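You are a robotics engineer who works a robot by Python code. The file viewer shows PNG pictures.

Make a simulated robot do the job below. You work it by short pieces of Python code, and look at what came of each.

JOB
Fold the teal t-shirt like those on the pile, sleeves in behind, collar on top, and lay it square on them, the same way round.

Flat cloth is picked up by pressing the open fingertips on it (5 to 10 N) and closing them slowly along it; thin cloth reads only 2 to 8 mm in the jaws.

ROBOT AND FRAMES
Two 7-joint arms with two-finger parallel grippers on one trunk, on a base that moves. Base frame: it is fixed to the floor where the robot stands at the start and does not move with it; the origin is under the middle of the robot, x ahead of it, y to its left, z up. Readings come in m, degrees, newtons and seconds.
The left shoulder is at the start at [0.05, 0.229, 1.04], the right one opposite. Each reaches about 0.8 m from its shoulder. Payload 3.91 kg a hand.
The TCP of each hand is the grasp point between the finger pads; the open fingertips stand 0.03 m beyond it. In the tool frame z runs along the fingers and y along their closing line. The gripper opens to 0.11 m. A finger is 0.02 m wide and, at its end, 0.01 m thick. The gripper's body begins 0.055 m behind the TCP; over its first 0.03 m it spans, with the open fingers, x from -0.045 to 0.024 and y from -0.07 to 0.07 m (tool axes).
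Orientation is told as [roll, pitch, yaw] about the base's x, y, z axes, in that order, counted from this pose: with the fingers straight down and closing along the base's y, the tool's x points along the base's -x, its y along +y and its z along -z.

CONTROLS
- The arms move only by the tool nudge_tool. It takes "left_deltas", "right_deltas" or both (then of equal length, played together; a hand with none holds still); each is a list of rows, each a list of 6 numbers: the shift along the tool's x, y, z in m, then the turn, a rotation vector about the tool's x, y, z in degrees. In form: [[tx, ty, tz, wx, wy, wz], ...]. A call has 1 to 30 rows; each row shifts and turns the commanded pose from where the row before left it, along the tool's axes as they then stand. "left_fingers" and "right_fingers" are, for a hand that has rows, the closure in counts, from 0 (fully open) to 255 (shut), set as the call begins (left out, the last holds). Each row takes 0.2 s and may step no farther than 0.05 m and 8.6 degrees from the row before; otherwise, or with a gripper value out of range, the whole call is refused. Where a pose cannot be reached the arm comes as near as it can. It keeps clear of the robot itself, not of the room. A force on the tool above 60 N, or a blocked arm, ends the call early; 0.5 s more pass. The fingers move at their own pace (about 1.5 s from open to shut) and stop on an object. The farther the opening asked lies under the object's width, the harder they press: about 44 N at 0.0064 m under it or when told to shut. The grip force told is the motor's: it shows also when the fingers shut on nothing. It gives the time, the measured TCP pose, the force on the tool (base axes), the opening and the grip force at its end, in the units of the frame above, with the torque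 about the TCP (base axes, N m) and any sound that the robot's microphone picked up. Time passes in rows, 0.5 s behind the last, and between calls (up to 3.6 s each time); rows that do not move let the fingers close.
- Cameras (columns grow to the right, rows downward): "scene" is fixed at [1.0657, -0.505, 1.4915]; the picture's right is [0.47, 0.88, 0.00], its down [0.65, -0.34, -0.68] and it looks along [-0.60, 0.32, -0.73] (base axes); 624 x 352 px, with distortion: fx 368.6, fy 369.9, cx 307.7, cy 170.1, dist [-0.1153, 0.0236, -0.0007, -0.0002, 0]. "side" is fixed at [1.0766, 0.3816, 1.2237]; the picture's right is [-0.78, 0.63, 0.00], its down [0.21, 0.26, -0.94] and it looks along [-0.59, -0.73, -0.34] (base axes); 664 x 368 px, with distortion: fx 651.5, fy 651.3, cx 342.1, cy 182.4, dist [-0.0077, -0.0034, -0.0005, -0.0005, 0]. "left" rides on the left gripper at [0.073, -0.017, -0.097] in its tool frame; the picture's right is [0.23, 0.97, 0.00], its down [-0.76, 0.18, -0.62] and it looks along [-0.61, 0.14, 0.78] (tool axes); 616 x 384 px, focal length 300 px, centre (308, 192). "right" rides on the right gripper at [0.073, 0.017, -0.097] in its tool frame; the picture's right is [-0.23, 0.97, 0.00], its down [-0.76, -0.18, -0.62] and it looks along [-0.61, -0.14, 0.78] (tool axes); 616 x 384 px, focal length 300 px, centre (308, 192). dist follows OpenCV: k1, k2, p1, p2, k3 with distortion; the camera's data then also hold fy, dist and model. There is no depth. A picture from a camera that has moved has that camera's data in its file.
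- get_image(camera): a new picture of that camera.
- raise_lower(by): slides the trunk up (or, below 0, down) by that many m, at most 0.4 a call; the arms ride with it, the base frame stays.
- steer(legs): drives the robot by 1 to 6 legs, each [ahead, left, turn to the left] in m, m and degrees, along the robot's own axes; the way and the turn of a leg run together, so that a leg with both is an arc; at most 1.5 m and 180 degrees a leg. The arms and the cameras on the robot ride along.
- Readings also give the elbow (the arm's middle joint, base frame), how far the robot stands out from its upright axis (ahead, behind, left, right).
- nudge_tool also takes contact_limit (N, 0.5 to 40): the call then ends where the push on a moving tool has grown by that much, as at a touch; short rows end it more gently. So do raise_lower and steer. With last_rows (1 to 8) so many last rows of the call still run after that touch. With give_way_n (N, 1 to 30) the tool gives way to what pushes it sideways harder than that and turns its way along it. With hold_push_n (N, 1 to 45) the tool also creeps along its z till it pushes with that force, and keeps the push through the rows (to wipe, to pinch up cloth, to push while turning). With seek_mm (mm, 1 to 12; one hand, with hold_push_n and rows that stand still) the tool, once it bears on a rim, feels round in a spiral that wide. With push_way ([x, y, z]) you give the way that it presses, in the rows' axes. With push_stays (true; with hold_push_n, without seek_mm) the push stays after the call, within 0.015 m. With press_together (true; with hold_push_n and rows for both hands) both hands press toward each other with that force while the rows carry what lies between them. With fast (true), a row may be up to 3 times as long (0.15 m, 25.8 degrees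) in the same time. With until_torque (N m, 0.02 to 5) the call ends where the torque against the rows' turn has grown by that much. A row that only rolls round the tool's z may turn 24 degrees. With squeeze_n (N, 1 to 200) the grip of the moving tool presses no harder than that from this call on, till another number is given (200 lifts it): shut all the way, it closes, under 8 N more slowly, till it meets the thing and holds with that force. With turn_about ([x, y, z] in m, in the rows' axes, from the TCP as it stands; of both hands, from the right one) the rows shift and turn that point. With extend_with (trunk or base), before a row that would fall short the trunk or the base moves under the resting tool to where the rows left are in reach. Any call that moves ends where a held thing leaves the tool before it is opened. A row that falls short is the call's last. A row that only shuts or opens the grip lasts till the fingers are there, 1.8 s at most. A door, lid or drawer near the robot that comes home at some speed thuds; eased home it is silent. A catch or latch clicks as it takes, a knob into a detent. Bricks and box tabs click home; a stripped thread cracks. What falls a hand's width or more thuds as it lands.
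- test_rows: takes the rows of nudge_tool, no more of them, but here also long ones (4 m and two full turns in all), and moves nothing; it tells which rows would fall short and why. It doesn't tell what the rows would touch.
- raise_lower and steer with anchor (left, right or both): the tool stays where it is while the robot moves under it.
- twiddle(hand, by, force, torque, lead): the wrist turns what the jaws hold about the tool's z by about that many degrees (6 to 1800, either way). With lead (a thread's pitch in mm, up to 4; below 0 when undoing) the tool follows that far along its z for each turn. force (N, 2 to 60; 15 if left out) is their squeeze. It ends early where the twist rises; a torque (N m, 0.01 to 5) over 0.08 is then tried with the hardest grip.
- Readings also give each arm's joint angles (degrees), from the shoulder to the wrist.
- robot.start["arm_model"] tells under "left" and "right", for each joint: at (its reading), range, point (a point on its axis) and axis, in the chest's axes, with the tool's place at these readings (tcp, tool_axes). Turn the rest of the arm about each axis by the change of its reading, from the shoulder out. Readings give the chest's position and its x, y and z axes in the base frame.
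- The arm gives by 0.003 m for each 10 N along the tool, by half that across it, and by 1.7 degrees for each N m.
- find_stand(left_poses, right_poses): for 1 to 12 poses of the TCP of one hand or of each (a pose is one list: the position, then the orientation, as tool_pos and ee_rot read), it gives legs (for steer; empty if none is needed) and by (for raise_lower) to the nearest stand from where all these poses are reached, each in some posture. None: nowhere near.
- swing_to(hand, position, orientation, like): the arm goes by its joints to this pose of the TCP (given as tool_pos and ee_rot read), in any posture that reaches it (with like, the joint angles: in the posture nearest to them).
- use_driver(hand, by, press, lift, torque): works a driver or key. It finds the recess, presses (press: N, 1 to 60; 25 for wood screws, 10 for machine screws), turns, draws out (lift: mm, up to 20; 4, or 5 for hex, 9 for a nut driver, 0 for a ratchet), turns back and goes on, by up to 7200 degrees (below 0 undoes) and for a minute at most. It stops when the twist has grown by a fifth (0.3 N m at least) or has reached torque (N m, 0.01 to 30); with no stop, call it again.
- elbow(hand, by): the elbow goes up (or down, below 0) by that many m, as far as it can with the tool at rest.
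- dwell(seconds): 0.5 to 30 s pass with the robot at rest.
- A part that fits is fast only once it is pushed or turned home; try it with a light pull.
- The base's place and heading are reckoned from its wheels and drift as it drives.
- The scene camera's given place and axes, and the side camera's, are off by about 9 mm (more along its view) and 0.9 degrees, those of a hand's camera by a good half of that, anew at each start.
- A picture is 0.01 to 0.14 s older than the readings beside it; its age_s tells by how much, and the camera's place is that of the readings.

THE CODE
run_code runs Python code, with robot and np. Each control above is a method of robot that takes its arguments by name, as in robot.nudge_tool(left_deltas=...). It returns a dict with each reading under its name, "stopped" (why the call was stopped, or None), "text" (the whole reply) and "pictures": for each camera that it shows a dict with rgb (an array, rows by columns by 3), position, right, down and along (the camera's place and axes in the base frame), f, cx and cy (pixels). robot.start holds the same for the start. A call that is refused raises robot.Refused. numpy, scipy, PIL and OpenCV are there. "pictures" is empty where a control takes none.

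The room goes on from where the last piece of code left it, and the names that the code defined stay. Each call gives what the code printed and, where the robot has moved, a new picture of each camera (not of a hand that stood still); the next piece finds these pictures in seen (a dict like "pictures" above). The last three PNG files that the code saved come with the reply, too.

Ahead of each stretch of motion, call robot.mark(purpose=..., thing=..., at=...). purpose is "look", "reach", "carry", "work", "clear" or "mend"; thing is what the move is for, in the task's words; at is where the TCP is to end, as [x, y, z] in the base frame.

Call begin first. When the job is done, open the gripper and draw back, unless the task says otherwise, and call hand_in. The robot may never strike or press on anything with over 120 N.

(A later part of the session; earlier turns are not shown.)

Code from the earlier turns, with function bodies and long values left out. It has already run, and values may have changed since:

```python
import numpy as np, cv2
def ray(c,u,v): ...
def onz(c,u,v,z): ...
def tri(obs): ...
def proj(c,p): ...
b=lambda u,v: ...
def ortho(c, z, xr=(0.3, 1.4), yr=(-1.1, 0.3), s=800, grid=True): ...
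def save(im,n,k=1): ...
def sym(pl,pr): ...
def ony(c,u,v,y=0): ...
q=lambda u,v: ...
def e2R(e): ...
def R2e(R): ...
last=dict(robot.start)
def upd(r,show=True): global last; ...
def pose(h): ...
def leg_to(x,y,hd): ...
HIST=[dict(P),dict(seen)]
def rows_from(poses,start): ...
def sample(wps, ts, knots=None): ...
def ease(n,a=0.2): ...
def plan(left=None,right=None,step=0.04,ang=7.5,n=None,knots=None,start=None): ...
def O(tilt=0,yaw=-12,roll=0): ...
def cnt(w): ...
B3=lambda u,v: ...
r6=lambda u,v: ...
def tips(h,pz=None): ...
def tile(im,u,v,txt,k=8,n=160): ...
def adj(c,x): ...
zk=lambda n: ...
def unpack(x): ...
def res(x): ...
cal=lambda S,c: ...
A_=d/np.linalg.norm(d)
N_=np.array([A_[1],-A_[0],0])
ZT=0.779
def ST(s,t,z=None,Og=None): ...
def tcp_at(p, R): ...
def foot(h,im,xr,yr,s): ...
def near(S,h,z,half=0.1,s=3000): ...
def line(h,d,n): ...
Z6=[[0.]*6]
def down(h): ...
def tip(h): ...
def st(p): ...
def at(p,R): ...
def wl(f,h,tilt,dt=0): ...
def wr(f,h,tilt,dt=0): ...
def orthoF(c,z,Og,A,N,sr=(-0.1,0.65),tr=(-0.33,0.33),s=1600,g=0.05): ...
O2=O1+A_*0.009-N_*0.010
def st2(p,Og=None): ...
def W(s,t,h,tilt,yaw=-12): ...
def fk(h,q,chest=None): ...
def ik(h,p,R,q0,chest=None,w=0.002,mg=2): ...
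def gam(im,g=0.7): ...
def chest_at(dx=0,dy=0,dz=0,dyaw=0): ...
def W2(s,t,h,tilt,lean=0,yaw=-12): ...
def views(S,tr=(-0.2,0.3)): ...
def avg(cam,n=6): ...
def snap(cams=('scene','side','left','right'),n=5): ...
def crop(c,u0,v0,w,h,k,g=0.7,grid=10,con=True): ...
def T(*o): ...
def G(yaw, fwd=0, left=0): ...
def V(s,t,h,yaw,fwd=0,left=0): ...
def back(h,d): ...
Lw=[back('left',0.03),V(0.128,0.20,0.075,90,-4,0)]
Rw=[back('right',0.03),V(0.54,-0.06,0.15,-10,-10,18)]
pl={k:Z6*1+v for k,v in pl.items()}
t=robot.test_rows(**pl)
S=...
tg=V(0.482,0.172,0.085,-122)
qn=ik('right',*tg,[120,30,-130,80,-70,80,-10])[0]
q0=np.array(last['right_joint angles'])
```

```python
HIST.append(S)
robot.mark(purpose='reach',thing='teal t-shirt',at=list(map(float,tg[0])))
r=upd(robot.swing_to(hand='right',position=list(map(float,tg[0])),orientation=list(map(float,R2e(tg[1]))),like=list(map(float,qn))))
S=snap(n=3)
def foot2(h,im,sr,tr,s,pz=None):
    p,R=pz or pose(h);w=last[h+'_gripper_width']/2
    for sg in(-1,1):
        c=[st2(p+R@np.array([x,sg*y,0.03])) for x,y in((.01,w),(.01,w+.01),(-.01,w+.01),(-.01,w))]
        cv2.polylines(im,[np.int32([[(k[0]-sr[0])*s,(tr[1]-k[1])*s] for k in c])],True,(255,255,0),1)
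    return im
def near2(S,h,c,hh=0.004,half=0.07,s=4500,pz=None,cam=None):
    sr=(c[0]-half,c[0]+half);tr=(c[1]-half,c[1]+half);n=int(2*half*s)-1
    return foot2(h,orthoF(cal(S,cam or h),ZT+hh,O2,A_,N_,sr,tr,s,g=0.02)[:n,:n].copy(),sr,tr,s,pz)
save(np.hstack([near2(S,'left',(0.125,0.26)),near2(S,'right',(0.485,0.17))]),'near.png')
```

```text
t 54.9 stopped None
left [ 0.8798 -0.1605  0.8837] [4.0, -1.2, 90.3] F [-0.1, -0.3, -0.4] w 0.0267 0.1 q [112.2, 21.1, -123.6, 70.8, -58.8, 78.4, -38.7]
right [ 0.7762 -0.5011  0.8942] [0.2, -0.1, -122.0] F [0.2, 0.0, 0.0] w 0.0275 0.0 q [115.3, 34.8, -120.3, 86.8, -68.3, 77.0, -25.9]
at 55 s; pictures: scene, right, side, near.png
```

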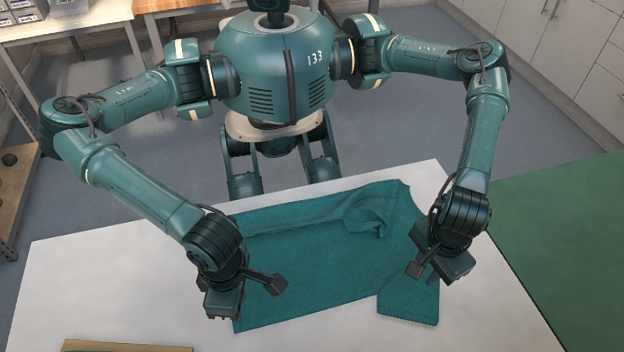

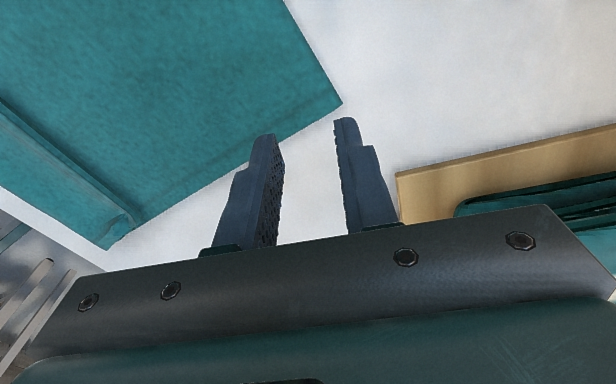

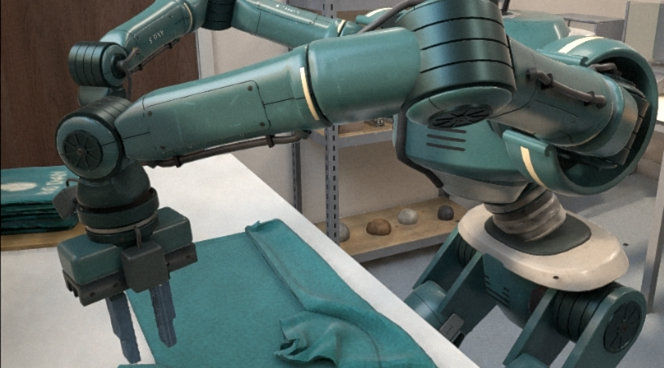

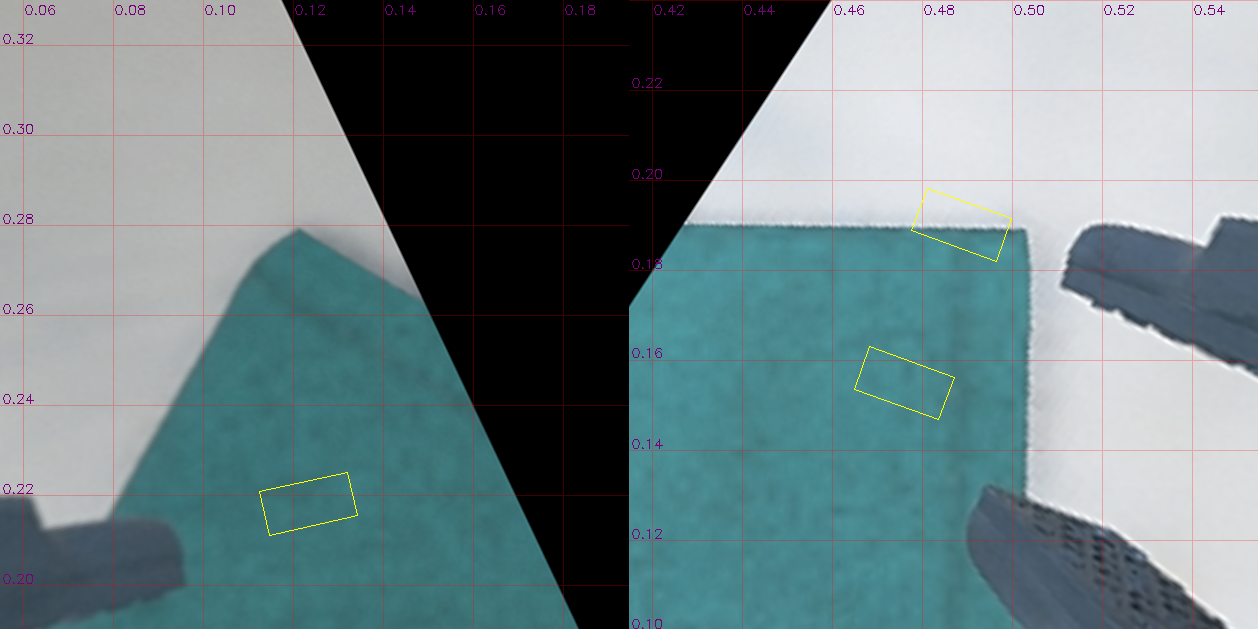

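```python
HIST.append(S)
Lw=[V(0.127,0.262,0.035,92,-3),V(0.127,0.269,0.010,92,-3)]
Rw=[V(0.491,0.177,0.035,-122,-3),V(0.493,0.178,0.012,-122,-3)]
pl=plan(left=Lw,right=Rw,step=0.025,knots=[0,0.7,1])
t=robot.test_rows(**pl);print(len(pl['left_deltas']),t['text'])
if 'every row' in t['text']:
    robot.mark(purpose='reach',thing='teal t-shirt',at=list(map(float,Lw[-1][0])))
    r=upd(robot.nudge_tool(**pl))
    r=upd(robot.nudge_tool(left_deltas=line('left',[0,0,-0.004],1)+Z6*4,right_deltas=line('right',[0,0,-0.004],1)+Z6*4,hold_push_n=6))
    S=snap(n=3)
    save(np.hstack([crop(S['right'],220,60,180,150,4,grid=20,con=False),crop(S['left'],220,60,180,150,4,grid=20,con=False)]),'b.png')
    print(st2(tip('left')),st2(tip('right')),r['left_wrist_torque'],r['right_wrist_torque'])
```

```text
6 every row is in reach
t 56.5 stopped None
left [ 0.947  -0.174   0.8191] [3.1, -0.3, 91.7] F [-0.1, -0.1, -0.1] w 0.0267 0.1 q [97.7, 10.1, -122.2, 41.7, -59.5, 78.8, -51.0]
right [ 0.781  -0.5121  0.8205] [-3.0, -0.9, -122.0] F [0.2, 0.3, 0.0] w 0.0275 0.1 q [106.2, 33.5, -121.6, 81.8, -70.2, 72.7, -29.2]
t 57.8 stopped None
left [ 0.9458 -0.1738  0.8112] [3.1, -0.2, 91.7] F [0.1, 0.2, 5.3] w 0.0267 0.1 q [96.9, 10.2, -122.2, 41.8, -59.8, 77.9, -50.9]
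right [ 0.781  -0.5121  0.815 ] [-2.8, -0.9, -122.0] F [-0.4, -0.3, 6.7] w 0.0275 0.0 q [105.5, 33.4, -121.7, 81.7, -70.7, 72.0, -29.0]
[0.1272 0.2681 0.0022] [0.4922 0.1778 0.006 ] [0.0, 0.07, 0.0] [-0.12, 0.06, -0.01]
at 58 s; pictures: scene, right, left, side, b.png
```

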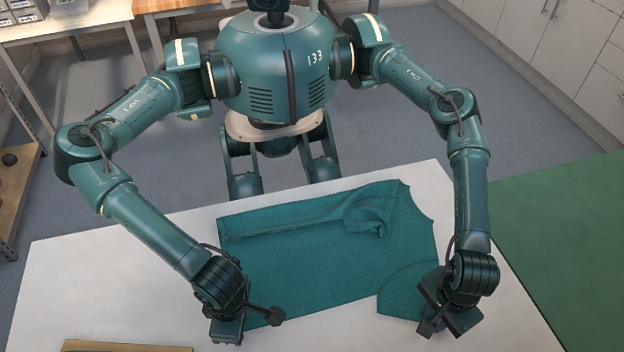

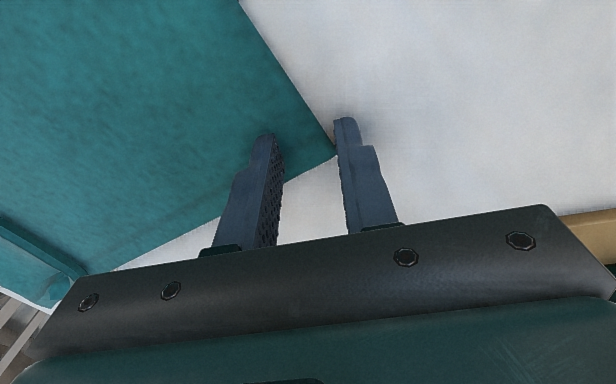

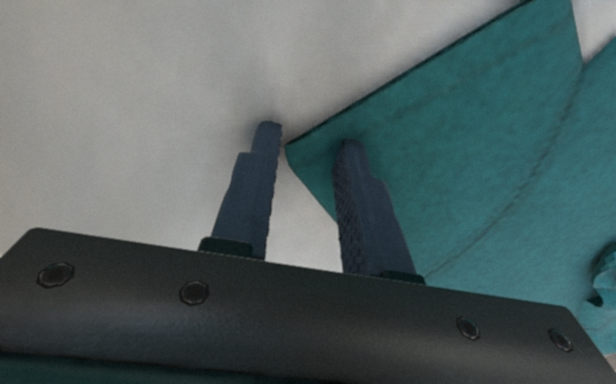

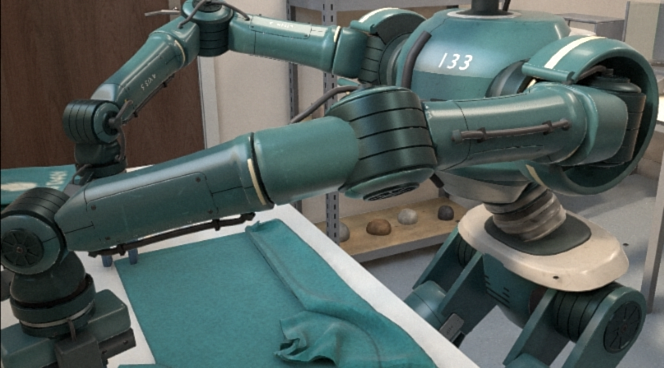

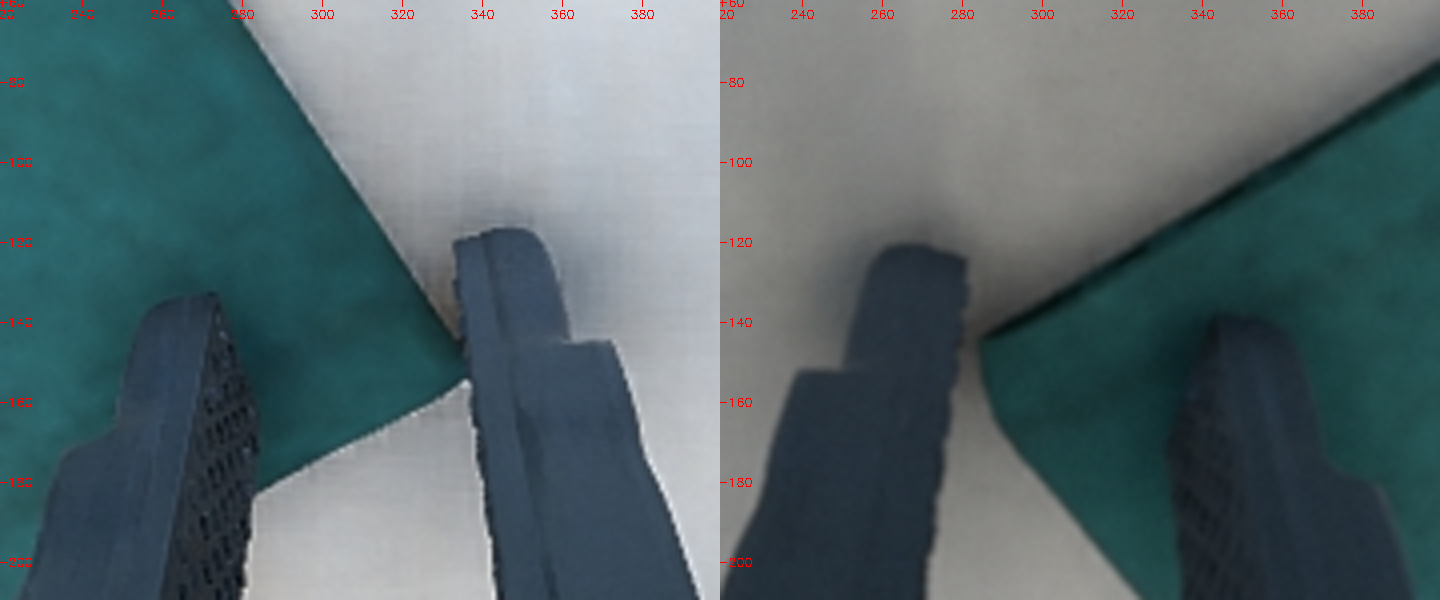

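```python
HIST.append(S)
def hz(v): v=np.array(v,float);v[2]=0;return v/np.linalg.norm(v)
uL=hz(pose('left')[1][:,1]);uR=-hz(pose('right')[1][:,1]);print(uL@N_,uR@N_)
robot.mark(purpose='reach',thing='teal t-shirt',at=list(map(float,pose('left')[0]+uL*0.011)))
r=upd(robot.nudge_tool(left_deltas=line('left',uL*0.011,2)+Z6*3,right_deltas=line('right',uR*0.011,2)+Z6*3,left_fingers=255,right_fingers=255,hold_push_n=6))
S=snap(n=3)
save(np.hstack([crop(S['right'],220,60,180,150,4,grid=20,con=False),crop(S['left'],220,60,180,150,4,grid=20,con=False)]),'b.png')
```

```text
-0.9711799010940463 -0.9398965488620614
t 59.0 stopped None
left [ 0.9357 -0.1749  0.8117] [2.6, -0.5, 91.8] F [1.4, -0.7, 6.6] w 0.0022 44.2 q [98.6, 12.2, -122.7, 48.0, -60.7, 76.1, -47.3]
right [ 0.7712 -0.506   0.8152] [-2.8, -0.7, -122.2] F [1.0, 0.2, 5.9] w 0.002 23.1 q [106.2, 34.4, -121.9, 85.0, -71.4, 71.4, -26.6]
at 59 s; pictures: scene, right, left, side, b.png
```

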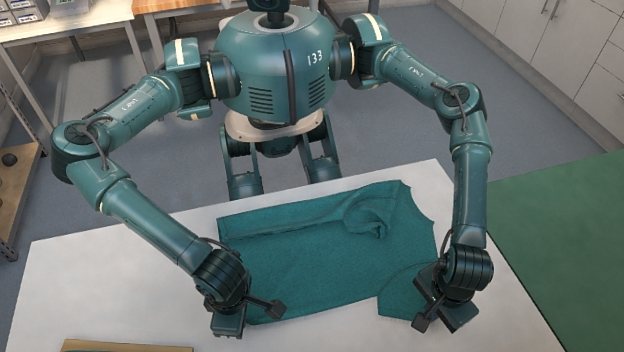

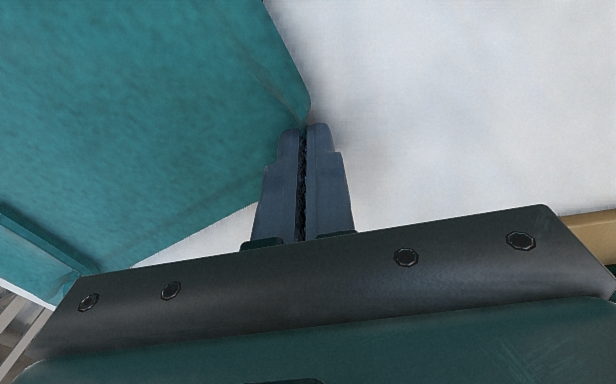

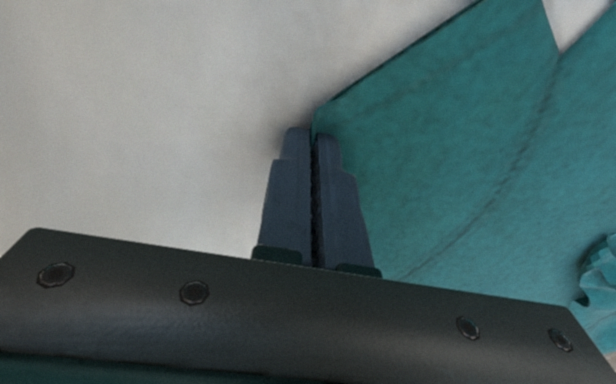

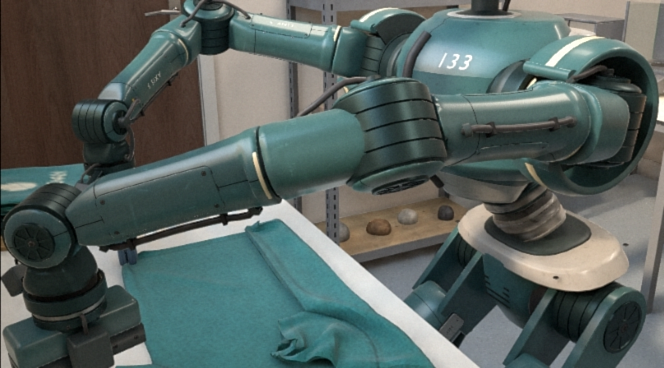

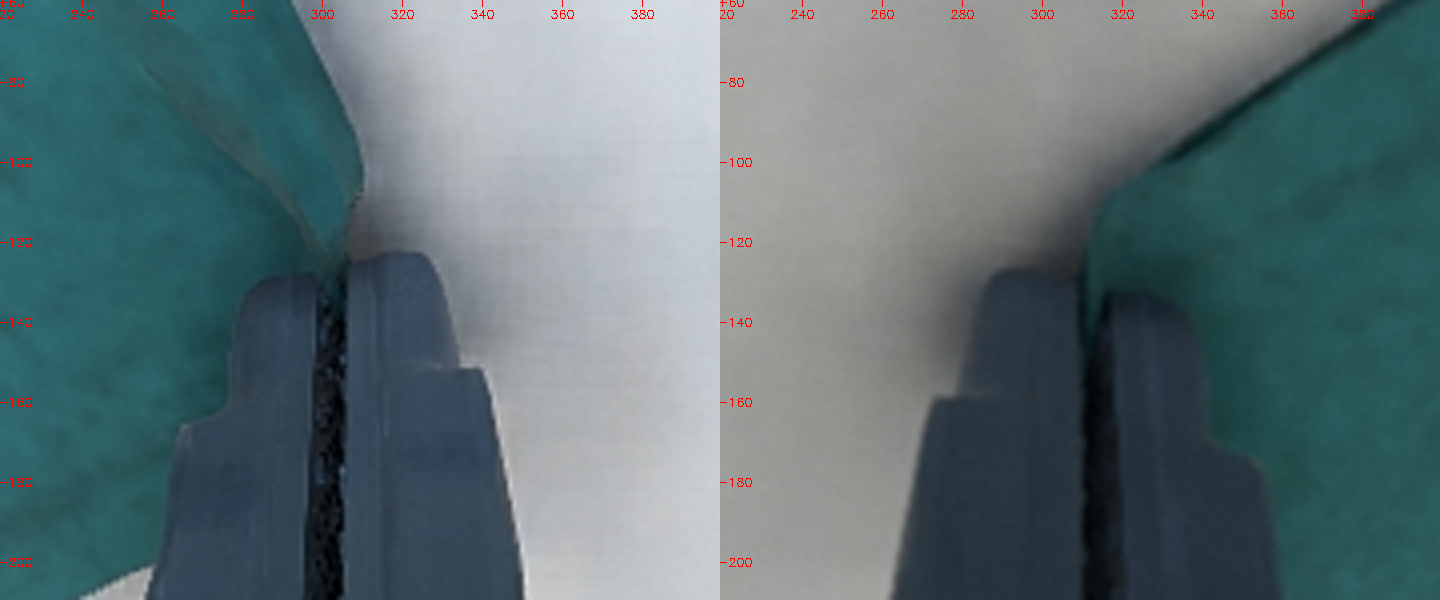

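```python
HIST.append(S)
print(st2(tip('left')),st2(tip('right')))
Lw=[V(0.130,0.245,0.04,90,-2),V(0.130,0.185,0.115,85,3),V(0.130,0.108,0.148,78,8),V(0.131,0.042,0.094,72,12),V(0.132,-0.018,0.036,68,14)]
Rw=[V(0.488,0.161,0.022,-120,0),V(0.488,0.138,0.047,-112,8),V(0.488,0.109,0.058,-102,18),V(0.488,0.087,0.042,-93,28),V(0.488,0.067,0.023,-86,35)]
pl=plan(left=Lw,right=Rw,step=0.028,knots=[0,.11,.35,.56,.78,1])
t=robot.test_rows(**pl);print(len(pl['left_deltas']),t['text'])
if 'every row' in t['text']:
    robot.mark(purpose='work',thing='teal t-shirt',at=list(map(float,Lw[-1][0])))
    r=upd(robot.nudge_tool(**pl))
    S=snap(n=3)
    save(np.vstack([orthoF(cal(S,h),ZT+0.007,O2,A_,N_,tr=(-0.13,0.17)) for h in('left','right')]),'o2.png')
    save(orthoF(cal(S,'scene'),ZT+0.007,O2,A_,N_,tr=(-0.2,0.2)),'o.png')
```

```text
[0.1302 0.2587 0.0027] [0.4881 0.167  0.0062]
19 every row is in reach
t 63.1 stopped None
left [ 0.6552 -0.117   0.8428] [-13.7, -2.0, 68.3] F [0.1, 0.0, 0.1] w 0.002 43.9 q [123.8, 40.0, -127.8, 141.4, -99.8, 62.5, -1.2]
right [ 0.6546 -0.482   0.824 ] [33.8, -9.1, -88.8] F [0.0, 0.4, 0.0] w 0.0018 22.9 q [106.8, 58.1, -123.7, 140.1, -136.4, 69.5, -11.9]
at 63 s; pictures: scene, right, left, side, o2.png, o.png
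```

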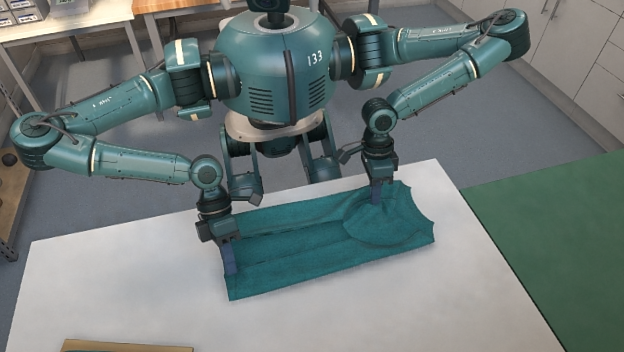

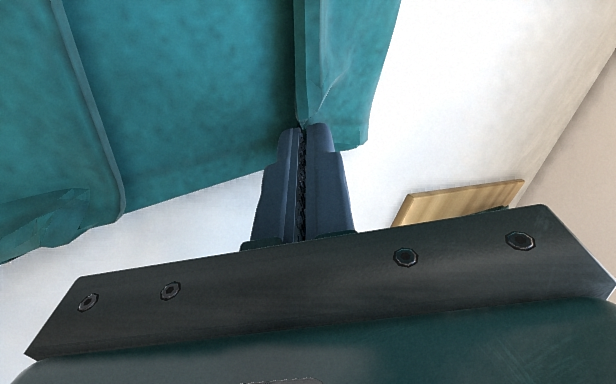

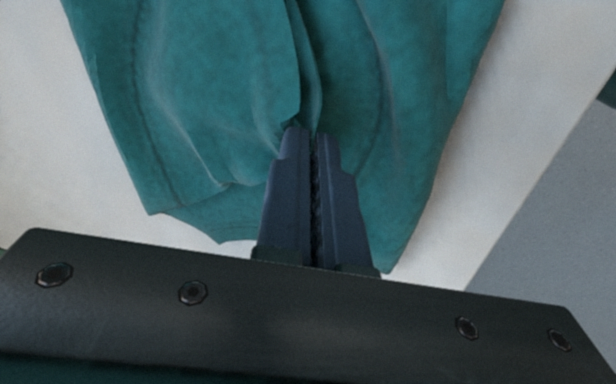

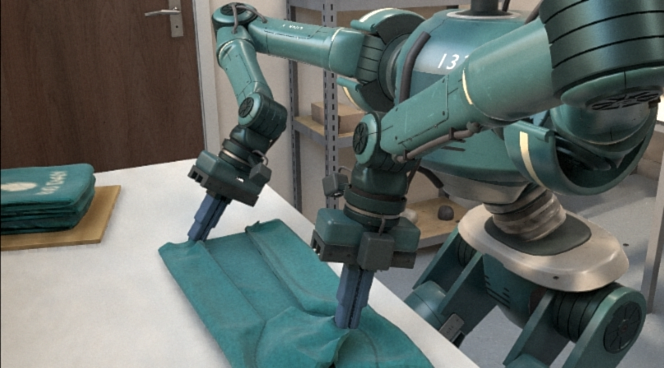

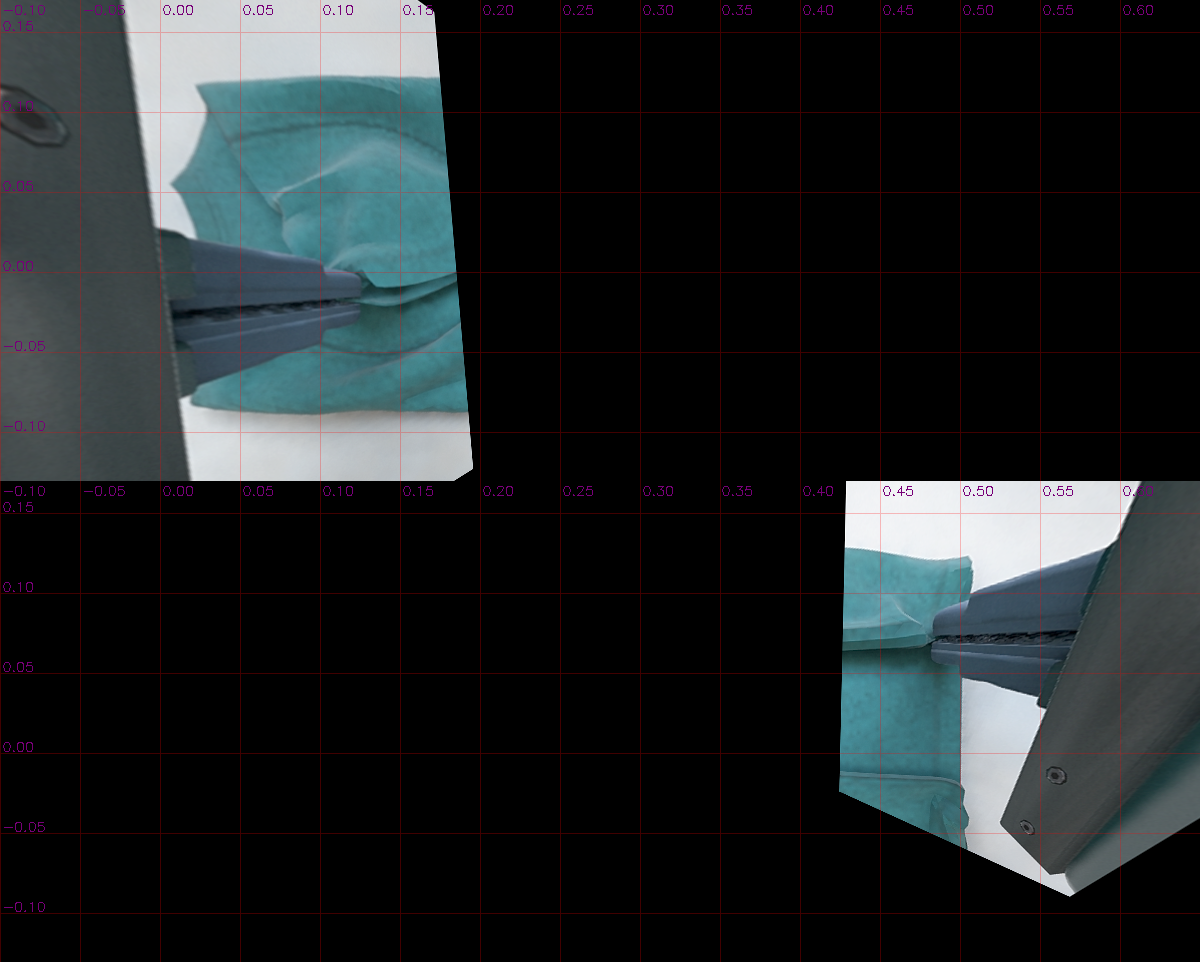

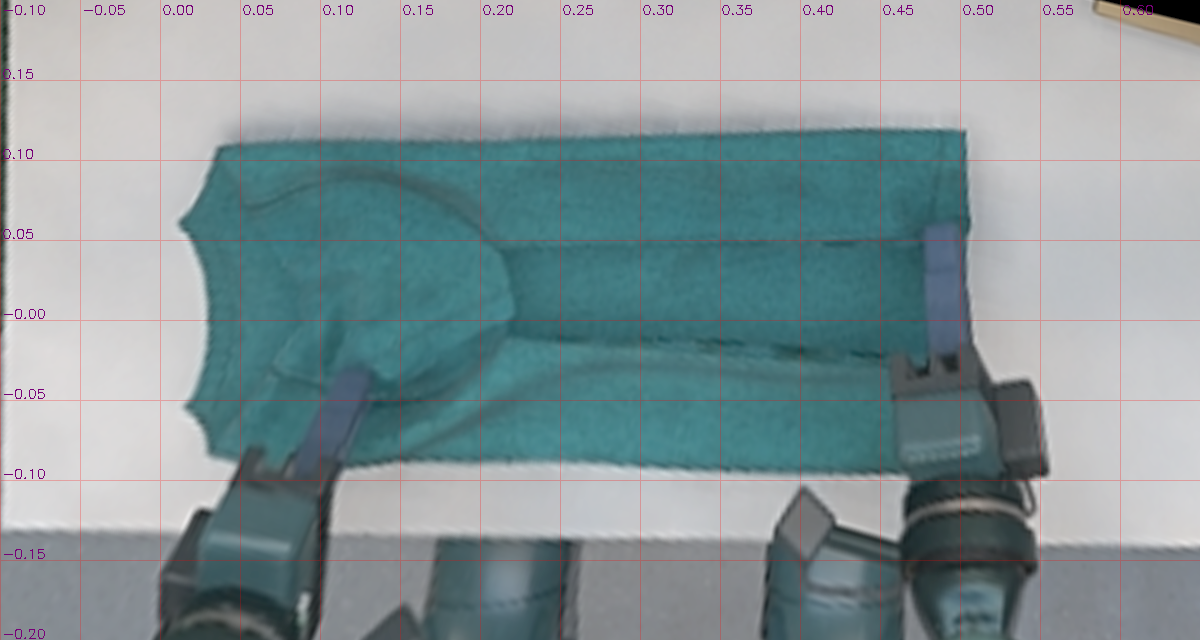

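```python
HIST.append(S)
Lw=[V(0.131,-0.044,0.026,68,7)]
Rw=[V(0.489,0.036,0.019,-86,28)]
pl=plan(left=Lw,right=Rw,n=4)
t=robot.test_rows(**pl);print(len(pl['left_deltas']),t['text'])
if 'every row' in t['text']:
    robot.mark(purpose='work',thing='teal t-shirt',at=list(map(float,Lw[-1][0])))
    r=upd(robot.nudge_tool(**pl))
    S=snap(n=3)
    save(np.vstack([orthoF(cal(S,h),ZT+0.007,O2,A_,N_,tr=(-0.13,0.17)) for h in('left','right')]),'o2.png')
    save(orthoF(cal(S,'scene'),ZT+0.007,O2,A_,N_,tr=(-0.2,0.2)),'o.png')
```

```text
4 every row is in reach
t 64.5 stopped None
left [ 0.6346 -0.1113  0.8343] [-6.6, -1.5, 67.9] F [0.0, 0.0, -0.2] w 0.002 43.6 q [122.3, 39.9, -127.2, 141.0, -92.9, 62.8, -4.9]
right [ 0.6277 -0.4753  0.8252] [26.9, -7.7, -87.4] F [0.0, 0.4, 0.1] w 0.0018 22.9 q [108.9, 59.0, -122.8, 142.3, -126.5, 70.8, -15.2]
at 64 s; pictures: scene, right, left, side, o2.png, o.png
```

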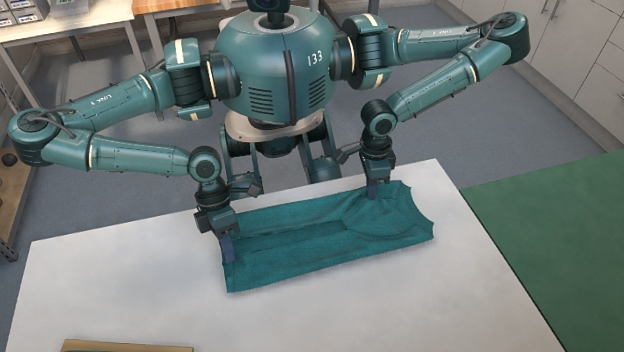

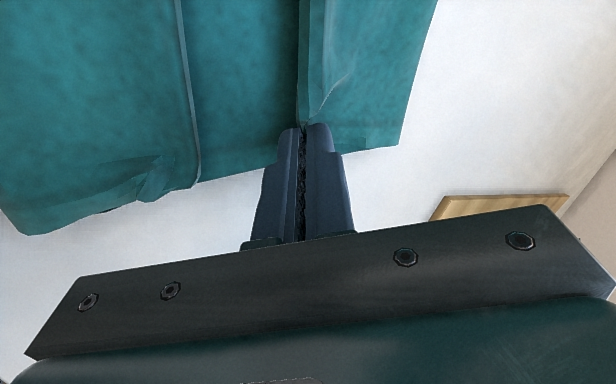

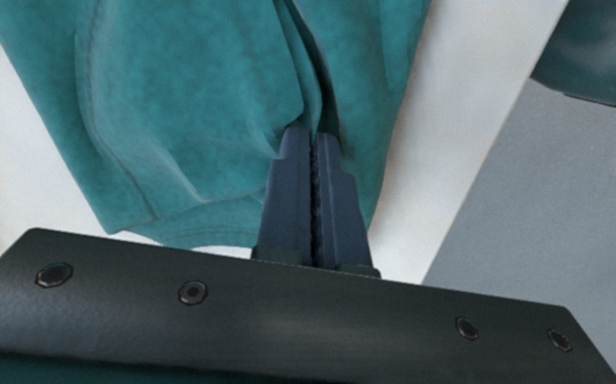

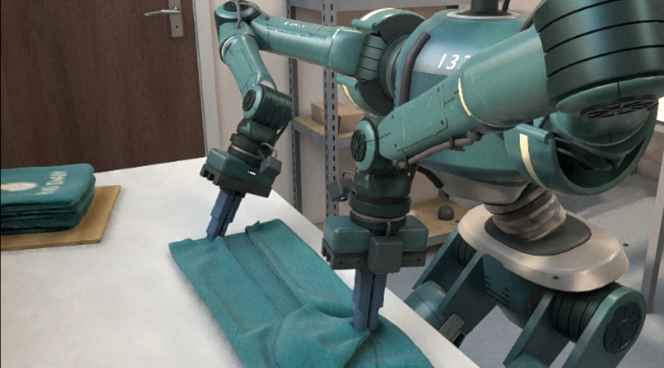

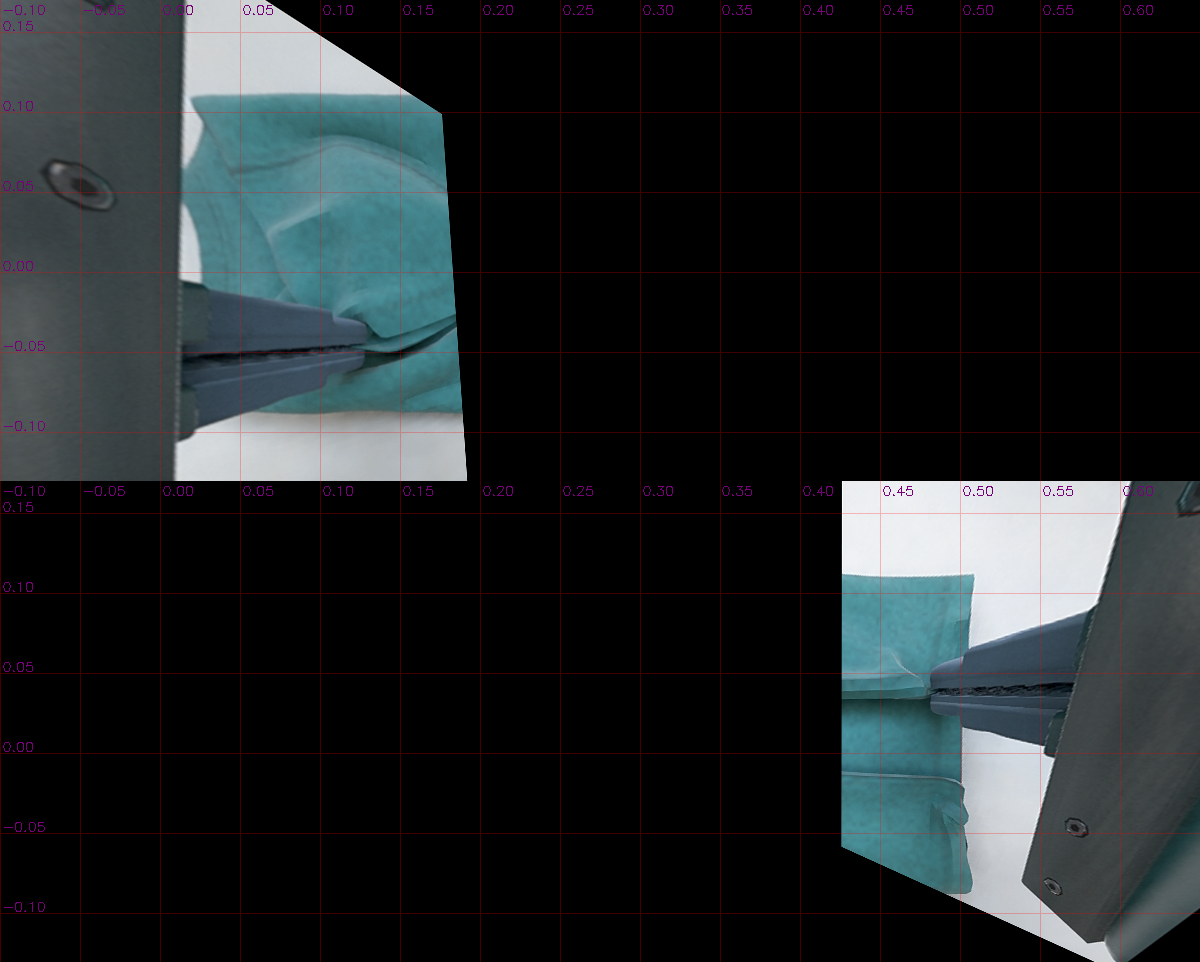

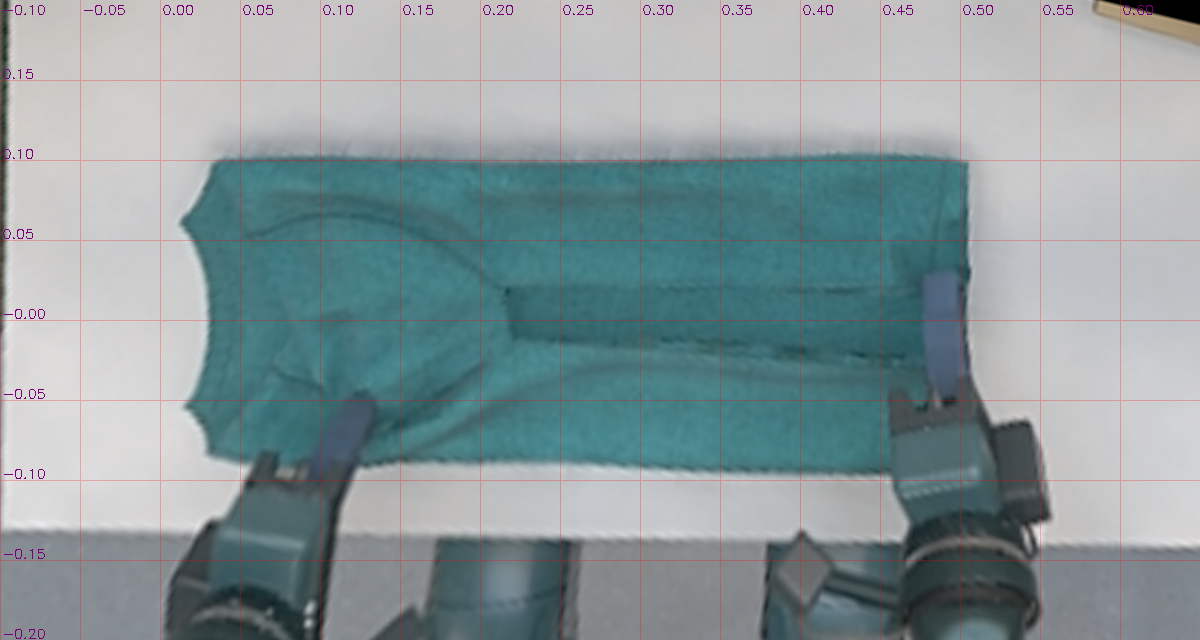

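```python
HIST.append(S)
Lw=[V(0.131,-0.052,0.055,66,3),V(0.17,0.0,0.11,45,0)]
Rw=[V(0.489,0.018,0.045,-84,22),V(0.51,-0.02,0.10,-62,5)]
pl=plan(left=Lw,right=Rw,step=0.03,ang=8,knots=[0,0.35,1])
pl={k:Z6*1+v for k,v in pl.items()}
t=robot.test_rows(**pl);print(len(pl['left_deltas']),t['text'])
if 'every row' in t['text']:
    robot.mark(purpose='clear',thing='teal t-shirt',at=list(map(float,Lw[-1][0])))
    r=upd(robot.nudge_tool(**pl,left_fingers=cnt(0.02),right_fingers=cnt(0.02)))
    S=snap(n=3)
    save(crop(S['side'],150,200,300,168,4,grid=20,con=False),'b.png')
    save(orthoF(cal(S,'scene'),ZT+0.007,O2,A_,N_,tr=(-0.2,0.2)),'o.png')
```

```text
8 every row is in reach
t 71.4 stopped None
left [ 0.6728 -0.1597  0.9188] [0.0, 0.0, 45.4] F [-0.2, 0.0, -0.1] w 0.02 0.1 q [125.3, 34.9, -114.1, 122.8, -66.5, 73.6, -44.4]
right [ 0.5798 -0.4881  0.9087] [3.8, -3.1, -62.2] F [0.1, 0.1, 0.1] w 0.0198 0.0 q [123.6, 64.4, -113.0, 136.3, -79.3, 83.6, -61.0]
at 71 s; pictures: scene, right, left, side, b.png, o.png
```

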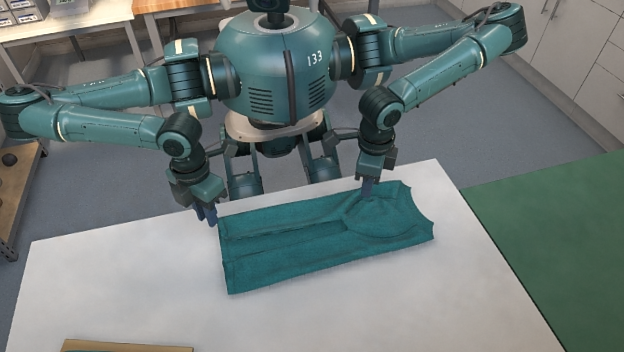

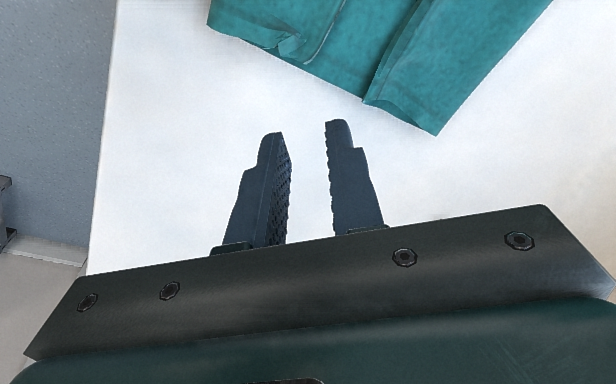

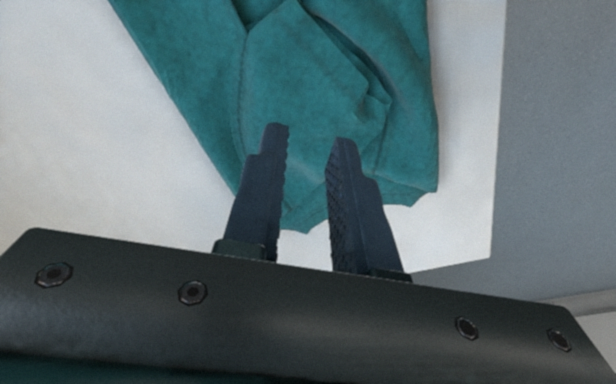

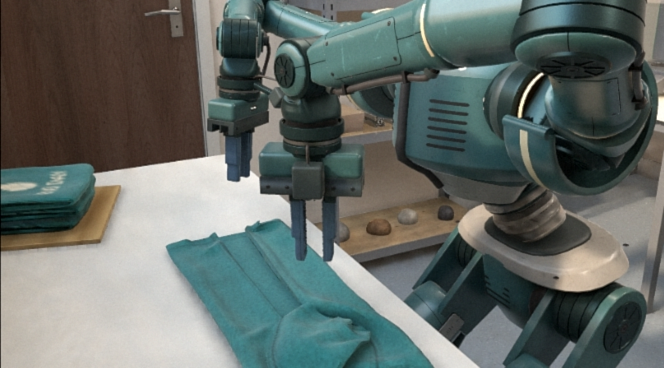

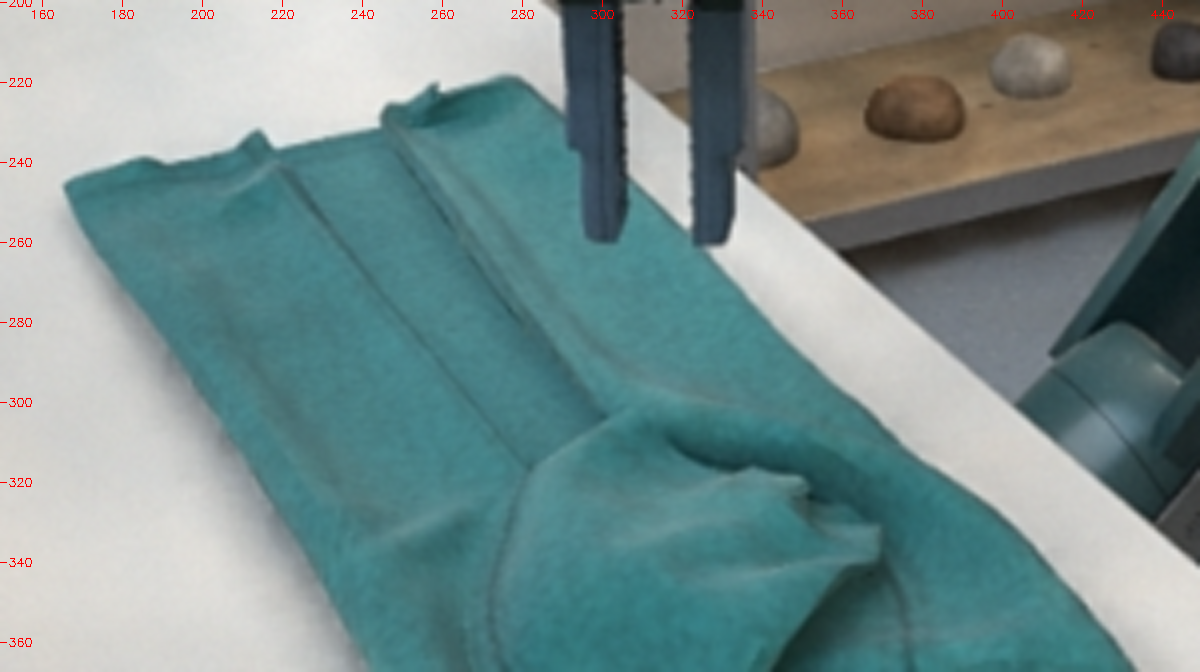

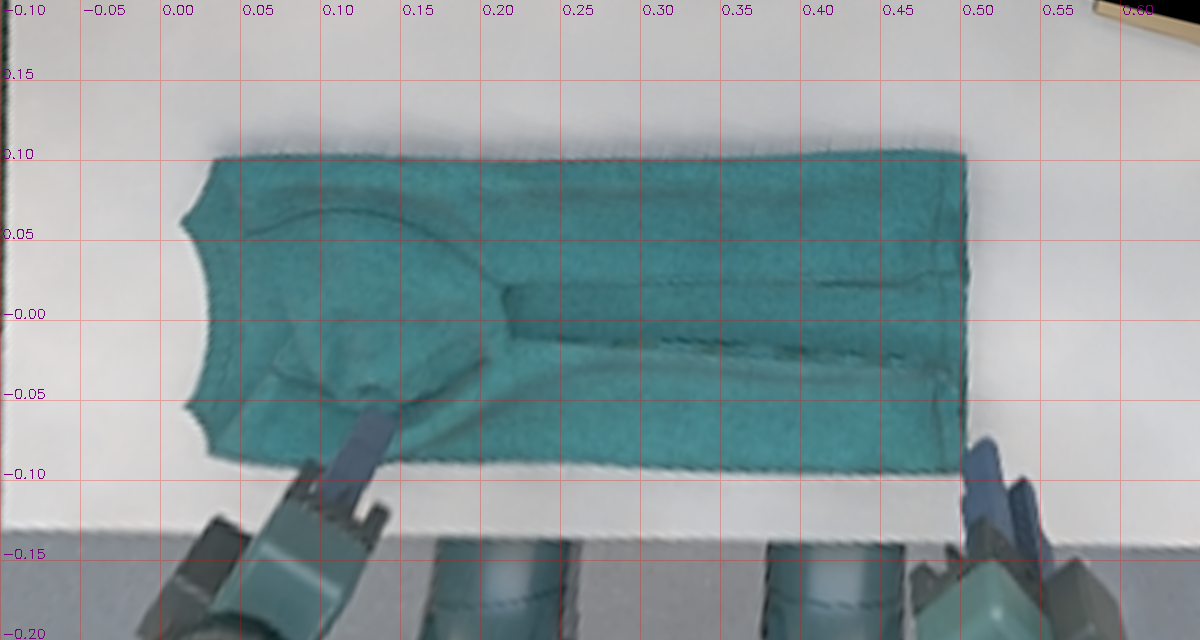

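```python
HIST.append(S)
print(st2(np.array(last['chest position'])),last['robot x, y, heading'])
def segd(a,b,c,d,n=12):
    P1=np.linspace(a,b,n);P2=np.linspace(c,d,n);return np.linalg.norm(P1[:,None]-P2[None],axis=2).min()
def both(pL,pR,ch,qL=None,qR=None):
    qL,a1,a2=ik('left',*pL,qL if qL is not None else last['left_joint angles'],ch)
    qR,b1,b2=ik('right',*pR,qR if qR is not None else last['right_joint angles'],ch)
    l=fk('left',qL,ch);r_=fk('right',qR,ch)
    d=min(segd(l[2][3],l[2][5],r_[2][3],r_[2][5]),segd(l[2][3],l[2][5],r_[2][5],r_[0]),segd(l[2][5],l[0],r_[2][3],r_[2][5]))
    return qL,qR,max(a1,b1),max(a2,b2),d
keys=dict(start=(V(0.495,0.082,0.005,-12,0,6),V(0.495,-0.076,0.005,-12,10,6)),
 top=(V(0.265,0.082,0.2,-12,0,-10),V(0.265,-0.076,0.2,-12,10,-10)),
 end=(V(0.075,0.082,0.03,-12,0,-25),V(0.075,-0.076,0.03,-12,10,-25)),
 mid=(V(0.26,0.082,0.01,-12,0,10),V(0.26,-0.076,0.01,-12,10,10)))
for dx,dy in [(0,0),(-0.04,-0.09),(-0.04,0.0),(-0.04,0.1),(-0.04,0.16)]:
    for k,(a_,b_) in keys.items():
        o=both(a_,b_,chest_at(dx,dy));print(dx,dy,k,np.round(o[0]),np.round(o[1]),np.round(o[2:],3))
```

```text
[ 0.2824 -0.347   0.2606] [0.3134, -0.1995, -12.0]
0 0 start [  85.  -21.  -90.   57.  -97.   88. -102.] [ 116.   66. -129.  142.  -97.   66. -106.] [0.027 7.216 0.141]
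0 0 top [ 118.   23.  -97.   94.  -61.   83. -110.] [129.   5. -89. 113. -59.  91. -76.] [0.    0.003 0.18 ]
0 0 end [ 104.   62. -113.  109.  -67.   61. -142.] [ 85. -21. -90.  87. -99. 103. -75.] [ 0.059 15.789  0.193]
0 0 mid [ 106.    7. -116.   92.  -75.   77. -102.] [ 102.   12. -107.  132. -105.   68.  -55.] [0.    0.003 0.179]
-0.04 -0.09 start [  98.  -18. -113.   53.  -71.   81. -113.] [ 107.   44. -117.  141. -106.   66.  -80.] [0.    0.008 0.176]
-0.04 -0.09 top [ 118.   33. -100.   91.  -62.   87. -123.] [126. -10. -91.  90. -63.  95. -83.] [0.    0.004 0.157]
-0.04 -0.09 end [ 102.   65. -111.   93.  -61.   69. -160.] [  86.  -21.  -90.   80. -102.   89.  -83.] [ 0.102 27.634  0.242]
-0.04 -0.09 mid [ 107.   20. -120.   93.  -78.   76. -113.] [ 102.   -2. -106.  111.  -98.   65.  -63.] [0.    0.003 0.176]
-0.04 0.0 start [  85.  -21.  -90.   51.  -97.   85. -109.] [ 113.   67. -125.  142. -103.   66. -104.] [0.033 8.936 0.17 ]
-0.04 0.0 top [ 116.   19.  -98.   84.  -61.   85. -117.] [127.   6. -92. 108. -63.  93. -82.] [0.    0.004 0.17 ]
-0.04 0.0 end [ 100.   57. -109.   99.  -65.   63. -146.] [  85.  -21.  -90.   81. -101.  103.  -81.] [ 0.055 14.672  0.191]
-0.04 0.0 mid [ 104.    5. -116.   82.  -75.   78. -110.] [ 103.   15. -108.  126. -103.   65.  -64.] [0.    0.004 0.181]
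-0.04 0.1 start [  84.  -21.  -90.   55.  -99.   72. -104.] [ 113.   93. -122.  139. -101.   74. -132.] [ 0.085 21.951  0.207]
-0.04 0.1 top [ 115.    2.  -97.   69.  -61.   85. -114.] [129.  26. -94. 123. -63.  93. -87.] [0.    0.005 0.174]
-0.04 0.1 end [  99.   44. -107.  100.  -69.   58. -131.] [ 87. -21. -94.  84. -96. 113. -78.] [0.002 0.46  0.158]
-0.04 0.1 mid [ 101.  -12. -114.   62.  -71.   82. -111.] [ 105.   37. -114.  139. -106.   64.  -74.] [0.    0.006 0.178]
-0.04 0.16 start [  83.  -21.  -90.   57. -101.   65. -102.] [ 112.  103. -118.  133.  -98.   76. -148.] [ 0.12  29.35   0.243]
-0.04 0.16 top [ 114.  -10.  -96.   55.  -60.   86. -115.] [130.  38. -96. 129. -64.  95. -93.] [0.    0.007 0.172]
-0.04 0.16 end [  98.   34. -106.   98.  -71.   56. -124.] [ 107.  -15. -108.   98.  -78.   93.  -75.] [0.    0.005 0.169]
-0.04 0.16 mid [  86.  -21.  -90.   46.  -98.   96. -113.] [ 108.   51. -119.  142. -105.   63.  -86.] [0.004 1.182 0.168]
at 71 s; pictures: none, as the robot has not moved
```

```python
robot.mark(purpose='reach',thing='teal t-shirt',at=list(map(float,keys['start'][0][0])))
r=upd(robot.steer(legs=[[-0.035,-0.115,0]]));print(r['robot x, y, heading'])
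Lw=[V(0.45,0.075,0.07,-5,0,4),V(0.493,0.082,0.030,-12,0,6)]
Rw=[V(0.52,-0.078,0.065,-19,9,5),V(0.493,-0.076,0.030,-12,10,6)]
pl=plan(left=Lw,right=Rw,step=0.035,ang=8,knots=[0,0.75,1])
t=robot.test_rows(**pl);print(len(pl['left_deltas']),t['text'])
if 'every row' in t['text']:
    r=upd(robot.nudge_tool(**pl,left_fingers=cnt(0.032),right_fingers=cnt(0.032)))
    S=snap(n=3)
    save(np.hstack([near2(S,'left',(0.49,0.08),0.008),near2(S,'right',(0.49,-0.075),0.008)]),'near.png')
```

```text
t 73.2 stopped None
left [ 0.615  -0.2632  0.9186] [-0.1, 0.0, 44.8] F [-0.2, -0.1, -0.1] w 0.02 0.0 q [125.3, 35.1, -114.1, 123.0, -66.7, 73.5, -44.7]
right [ 0.5218 -0.5915  0.9084] [3.8, -3.1, -62.4] F [0.1, -0.2, 0.1] w 0.0198 0.0 q [123.6, 64.4, -113.0, 136.3, -79.4, 83.6, -60.9]
[0.2495, -0.2973, -12.1]
11 every row is in reach
t 75.8 stopped None
left [ 0.6851 -0.4959  0.8387] [6.0, 0.3, -11.9] F [-0.1, -0.2, -0.1] w 0.032 0.1 q [100.8, -11.6, -109.1, 62.2, -72.1, 82.4, -109.9]
right [ 0.5248 -0.462   0.8385] [6.1, -10.0, -13.1] F [0.0, 0.2, 0.1] w 0.0318 0.0 q [109.1, 38.1, -112.4, 140.6, -99.9, 68.1, -76.2]
at 76 s; pictures: scene, right, left, side, near.png
```

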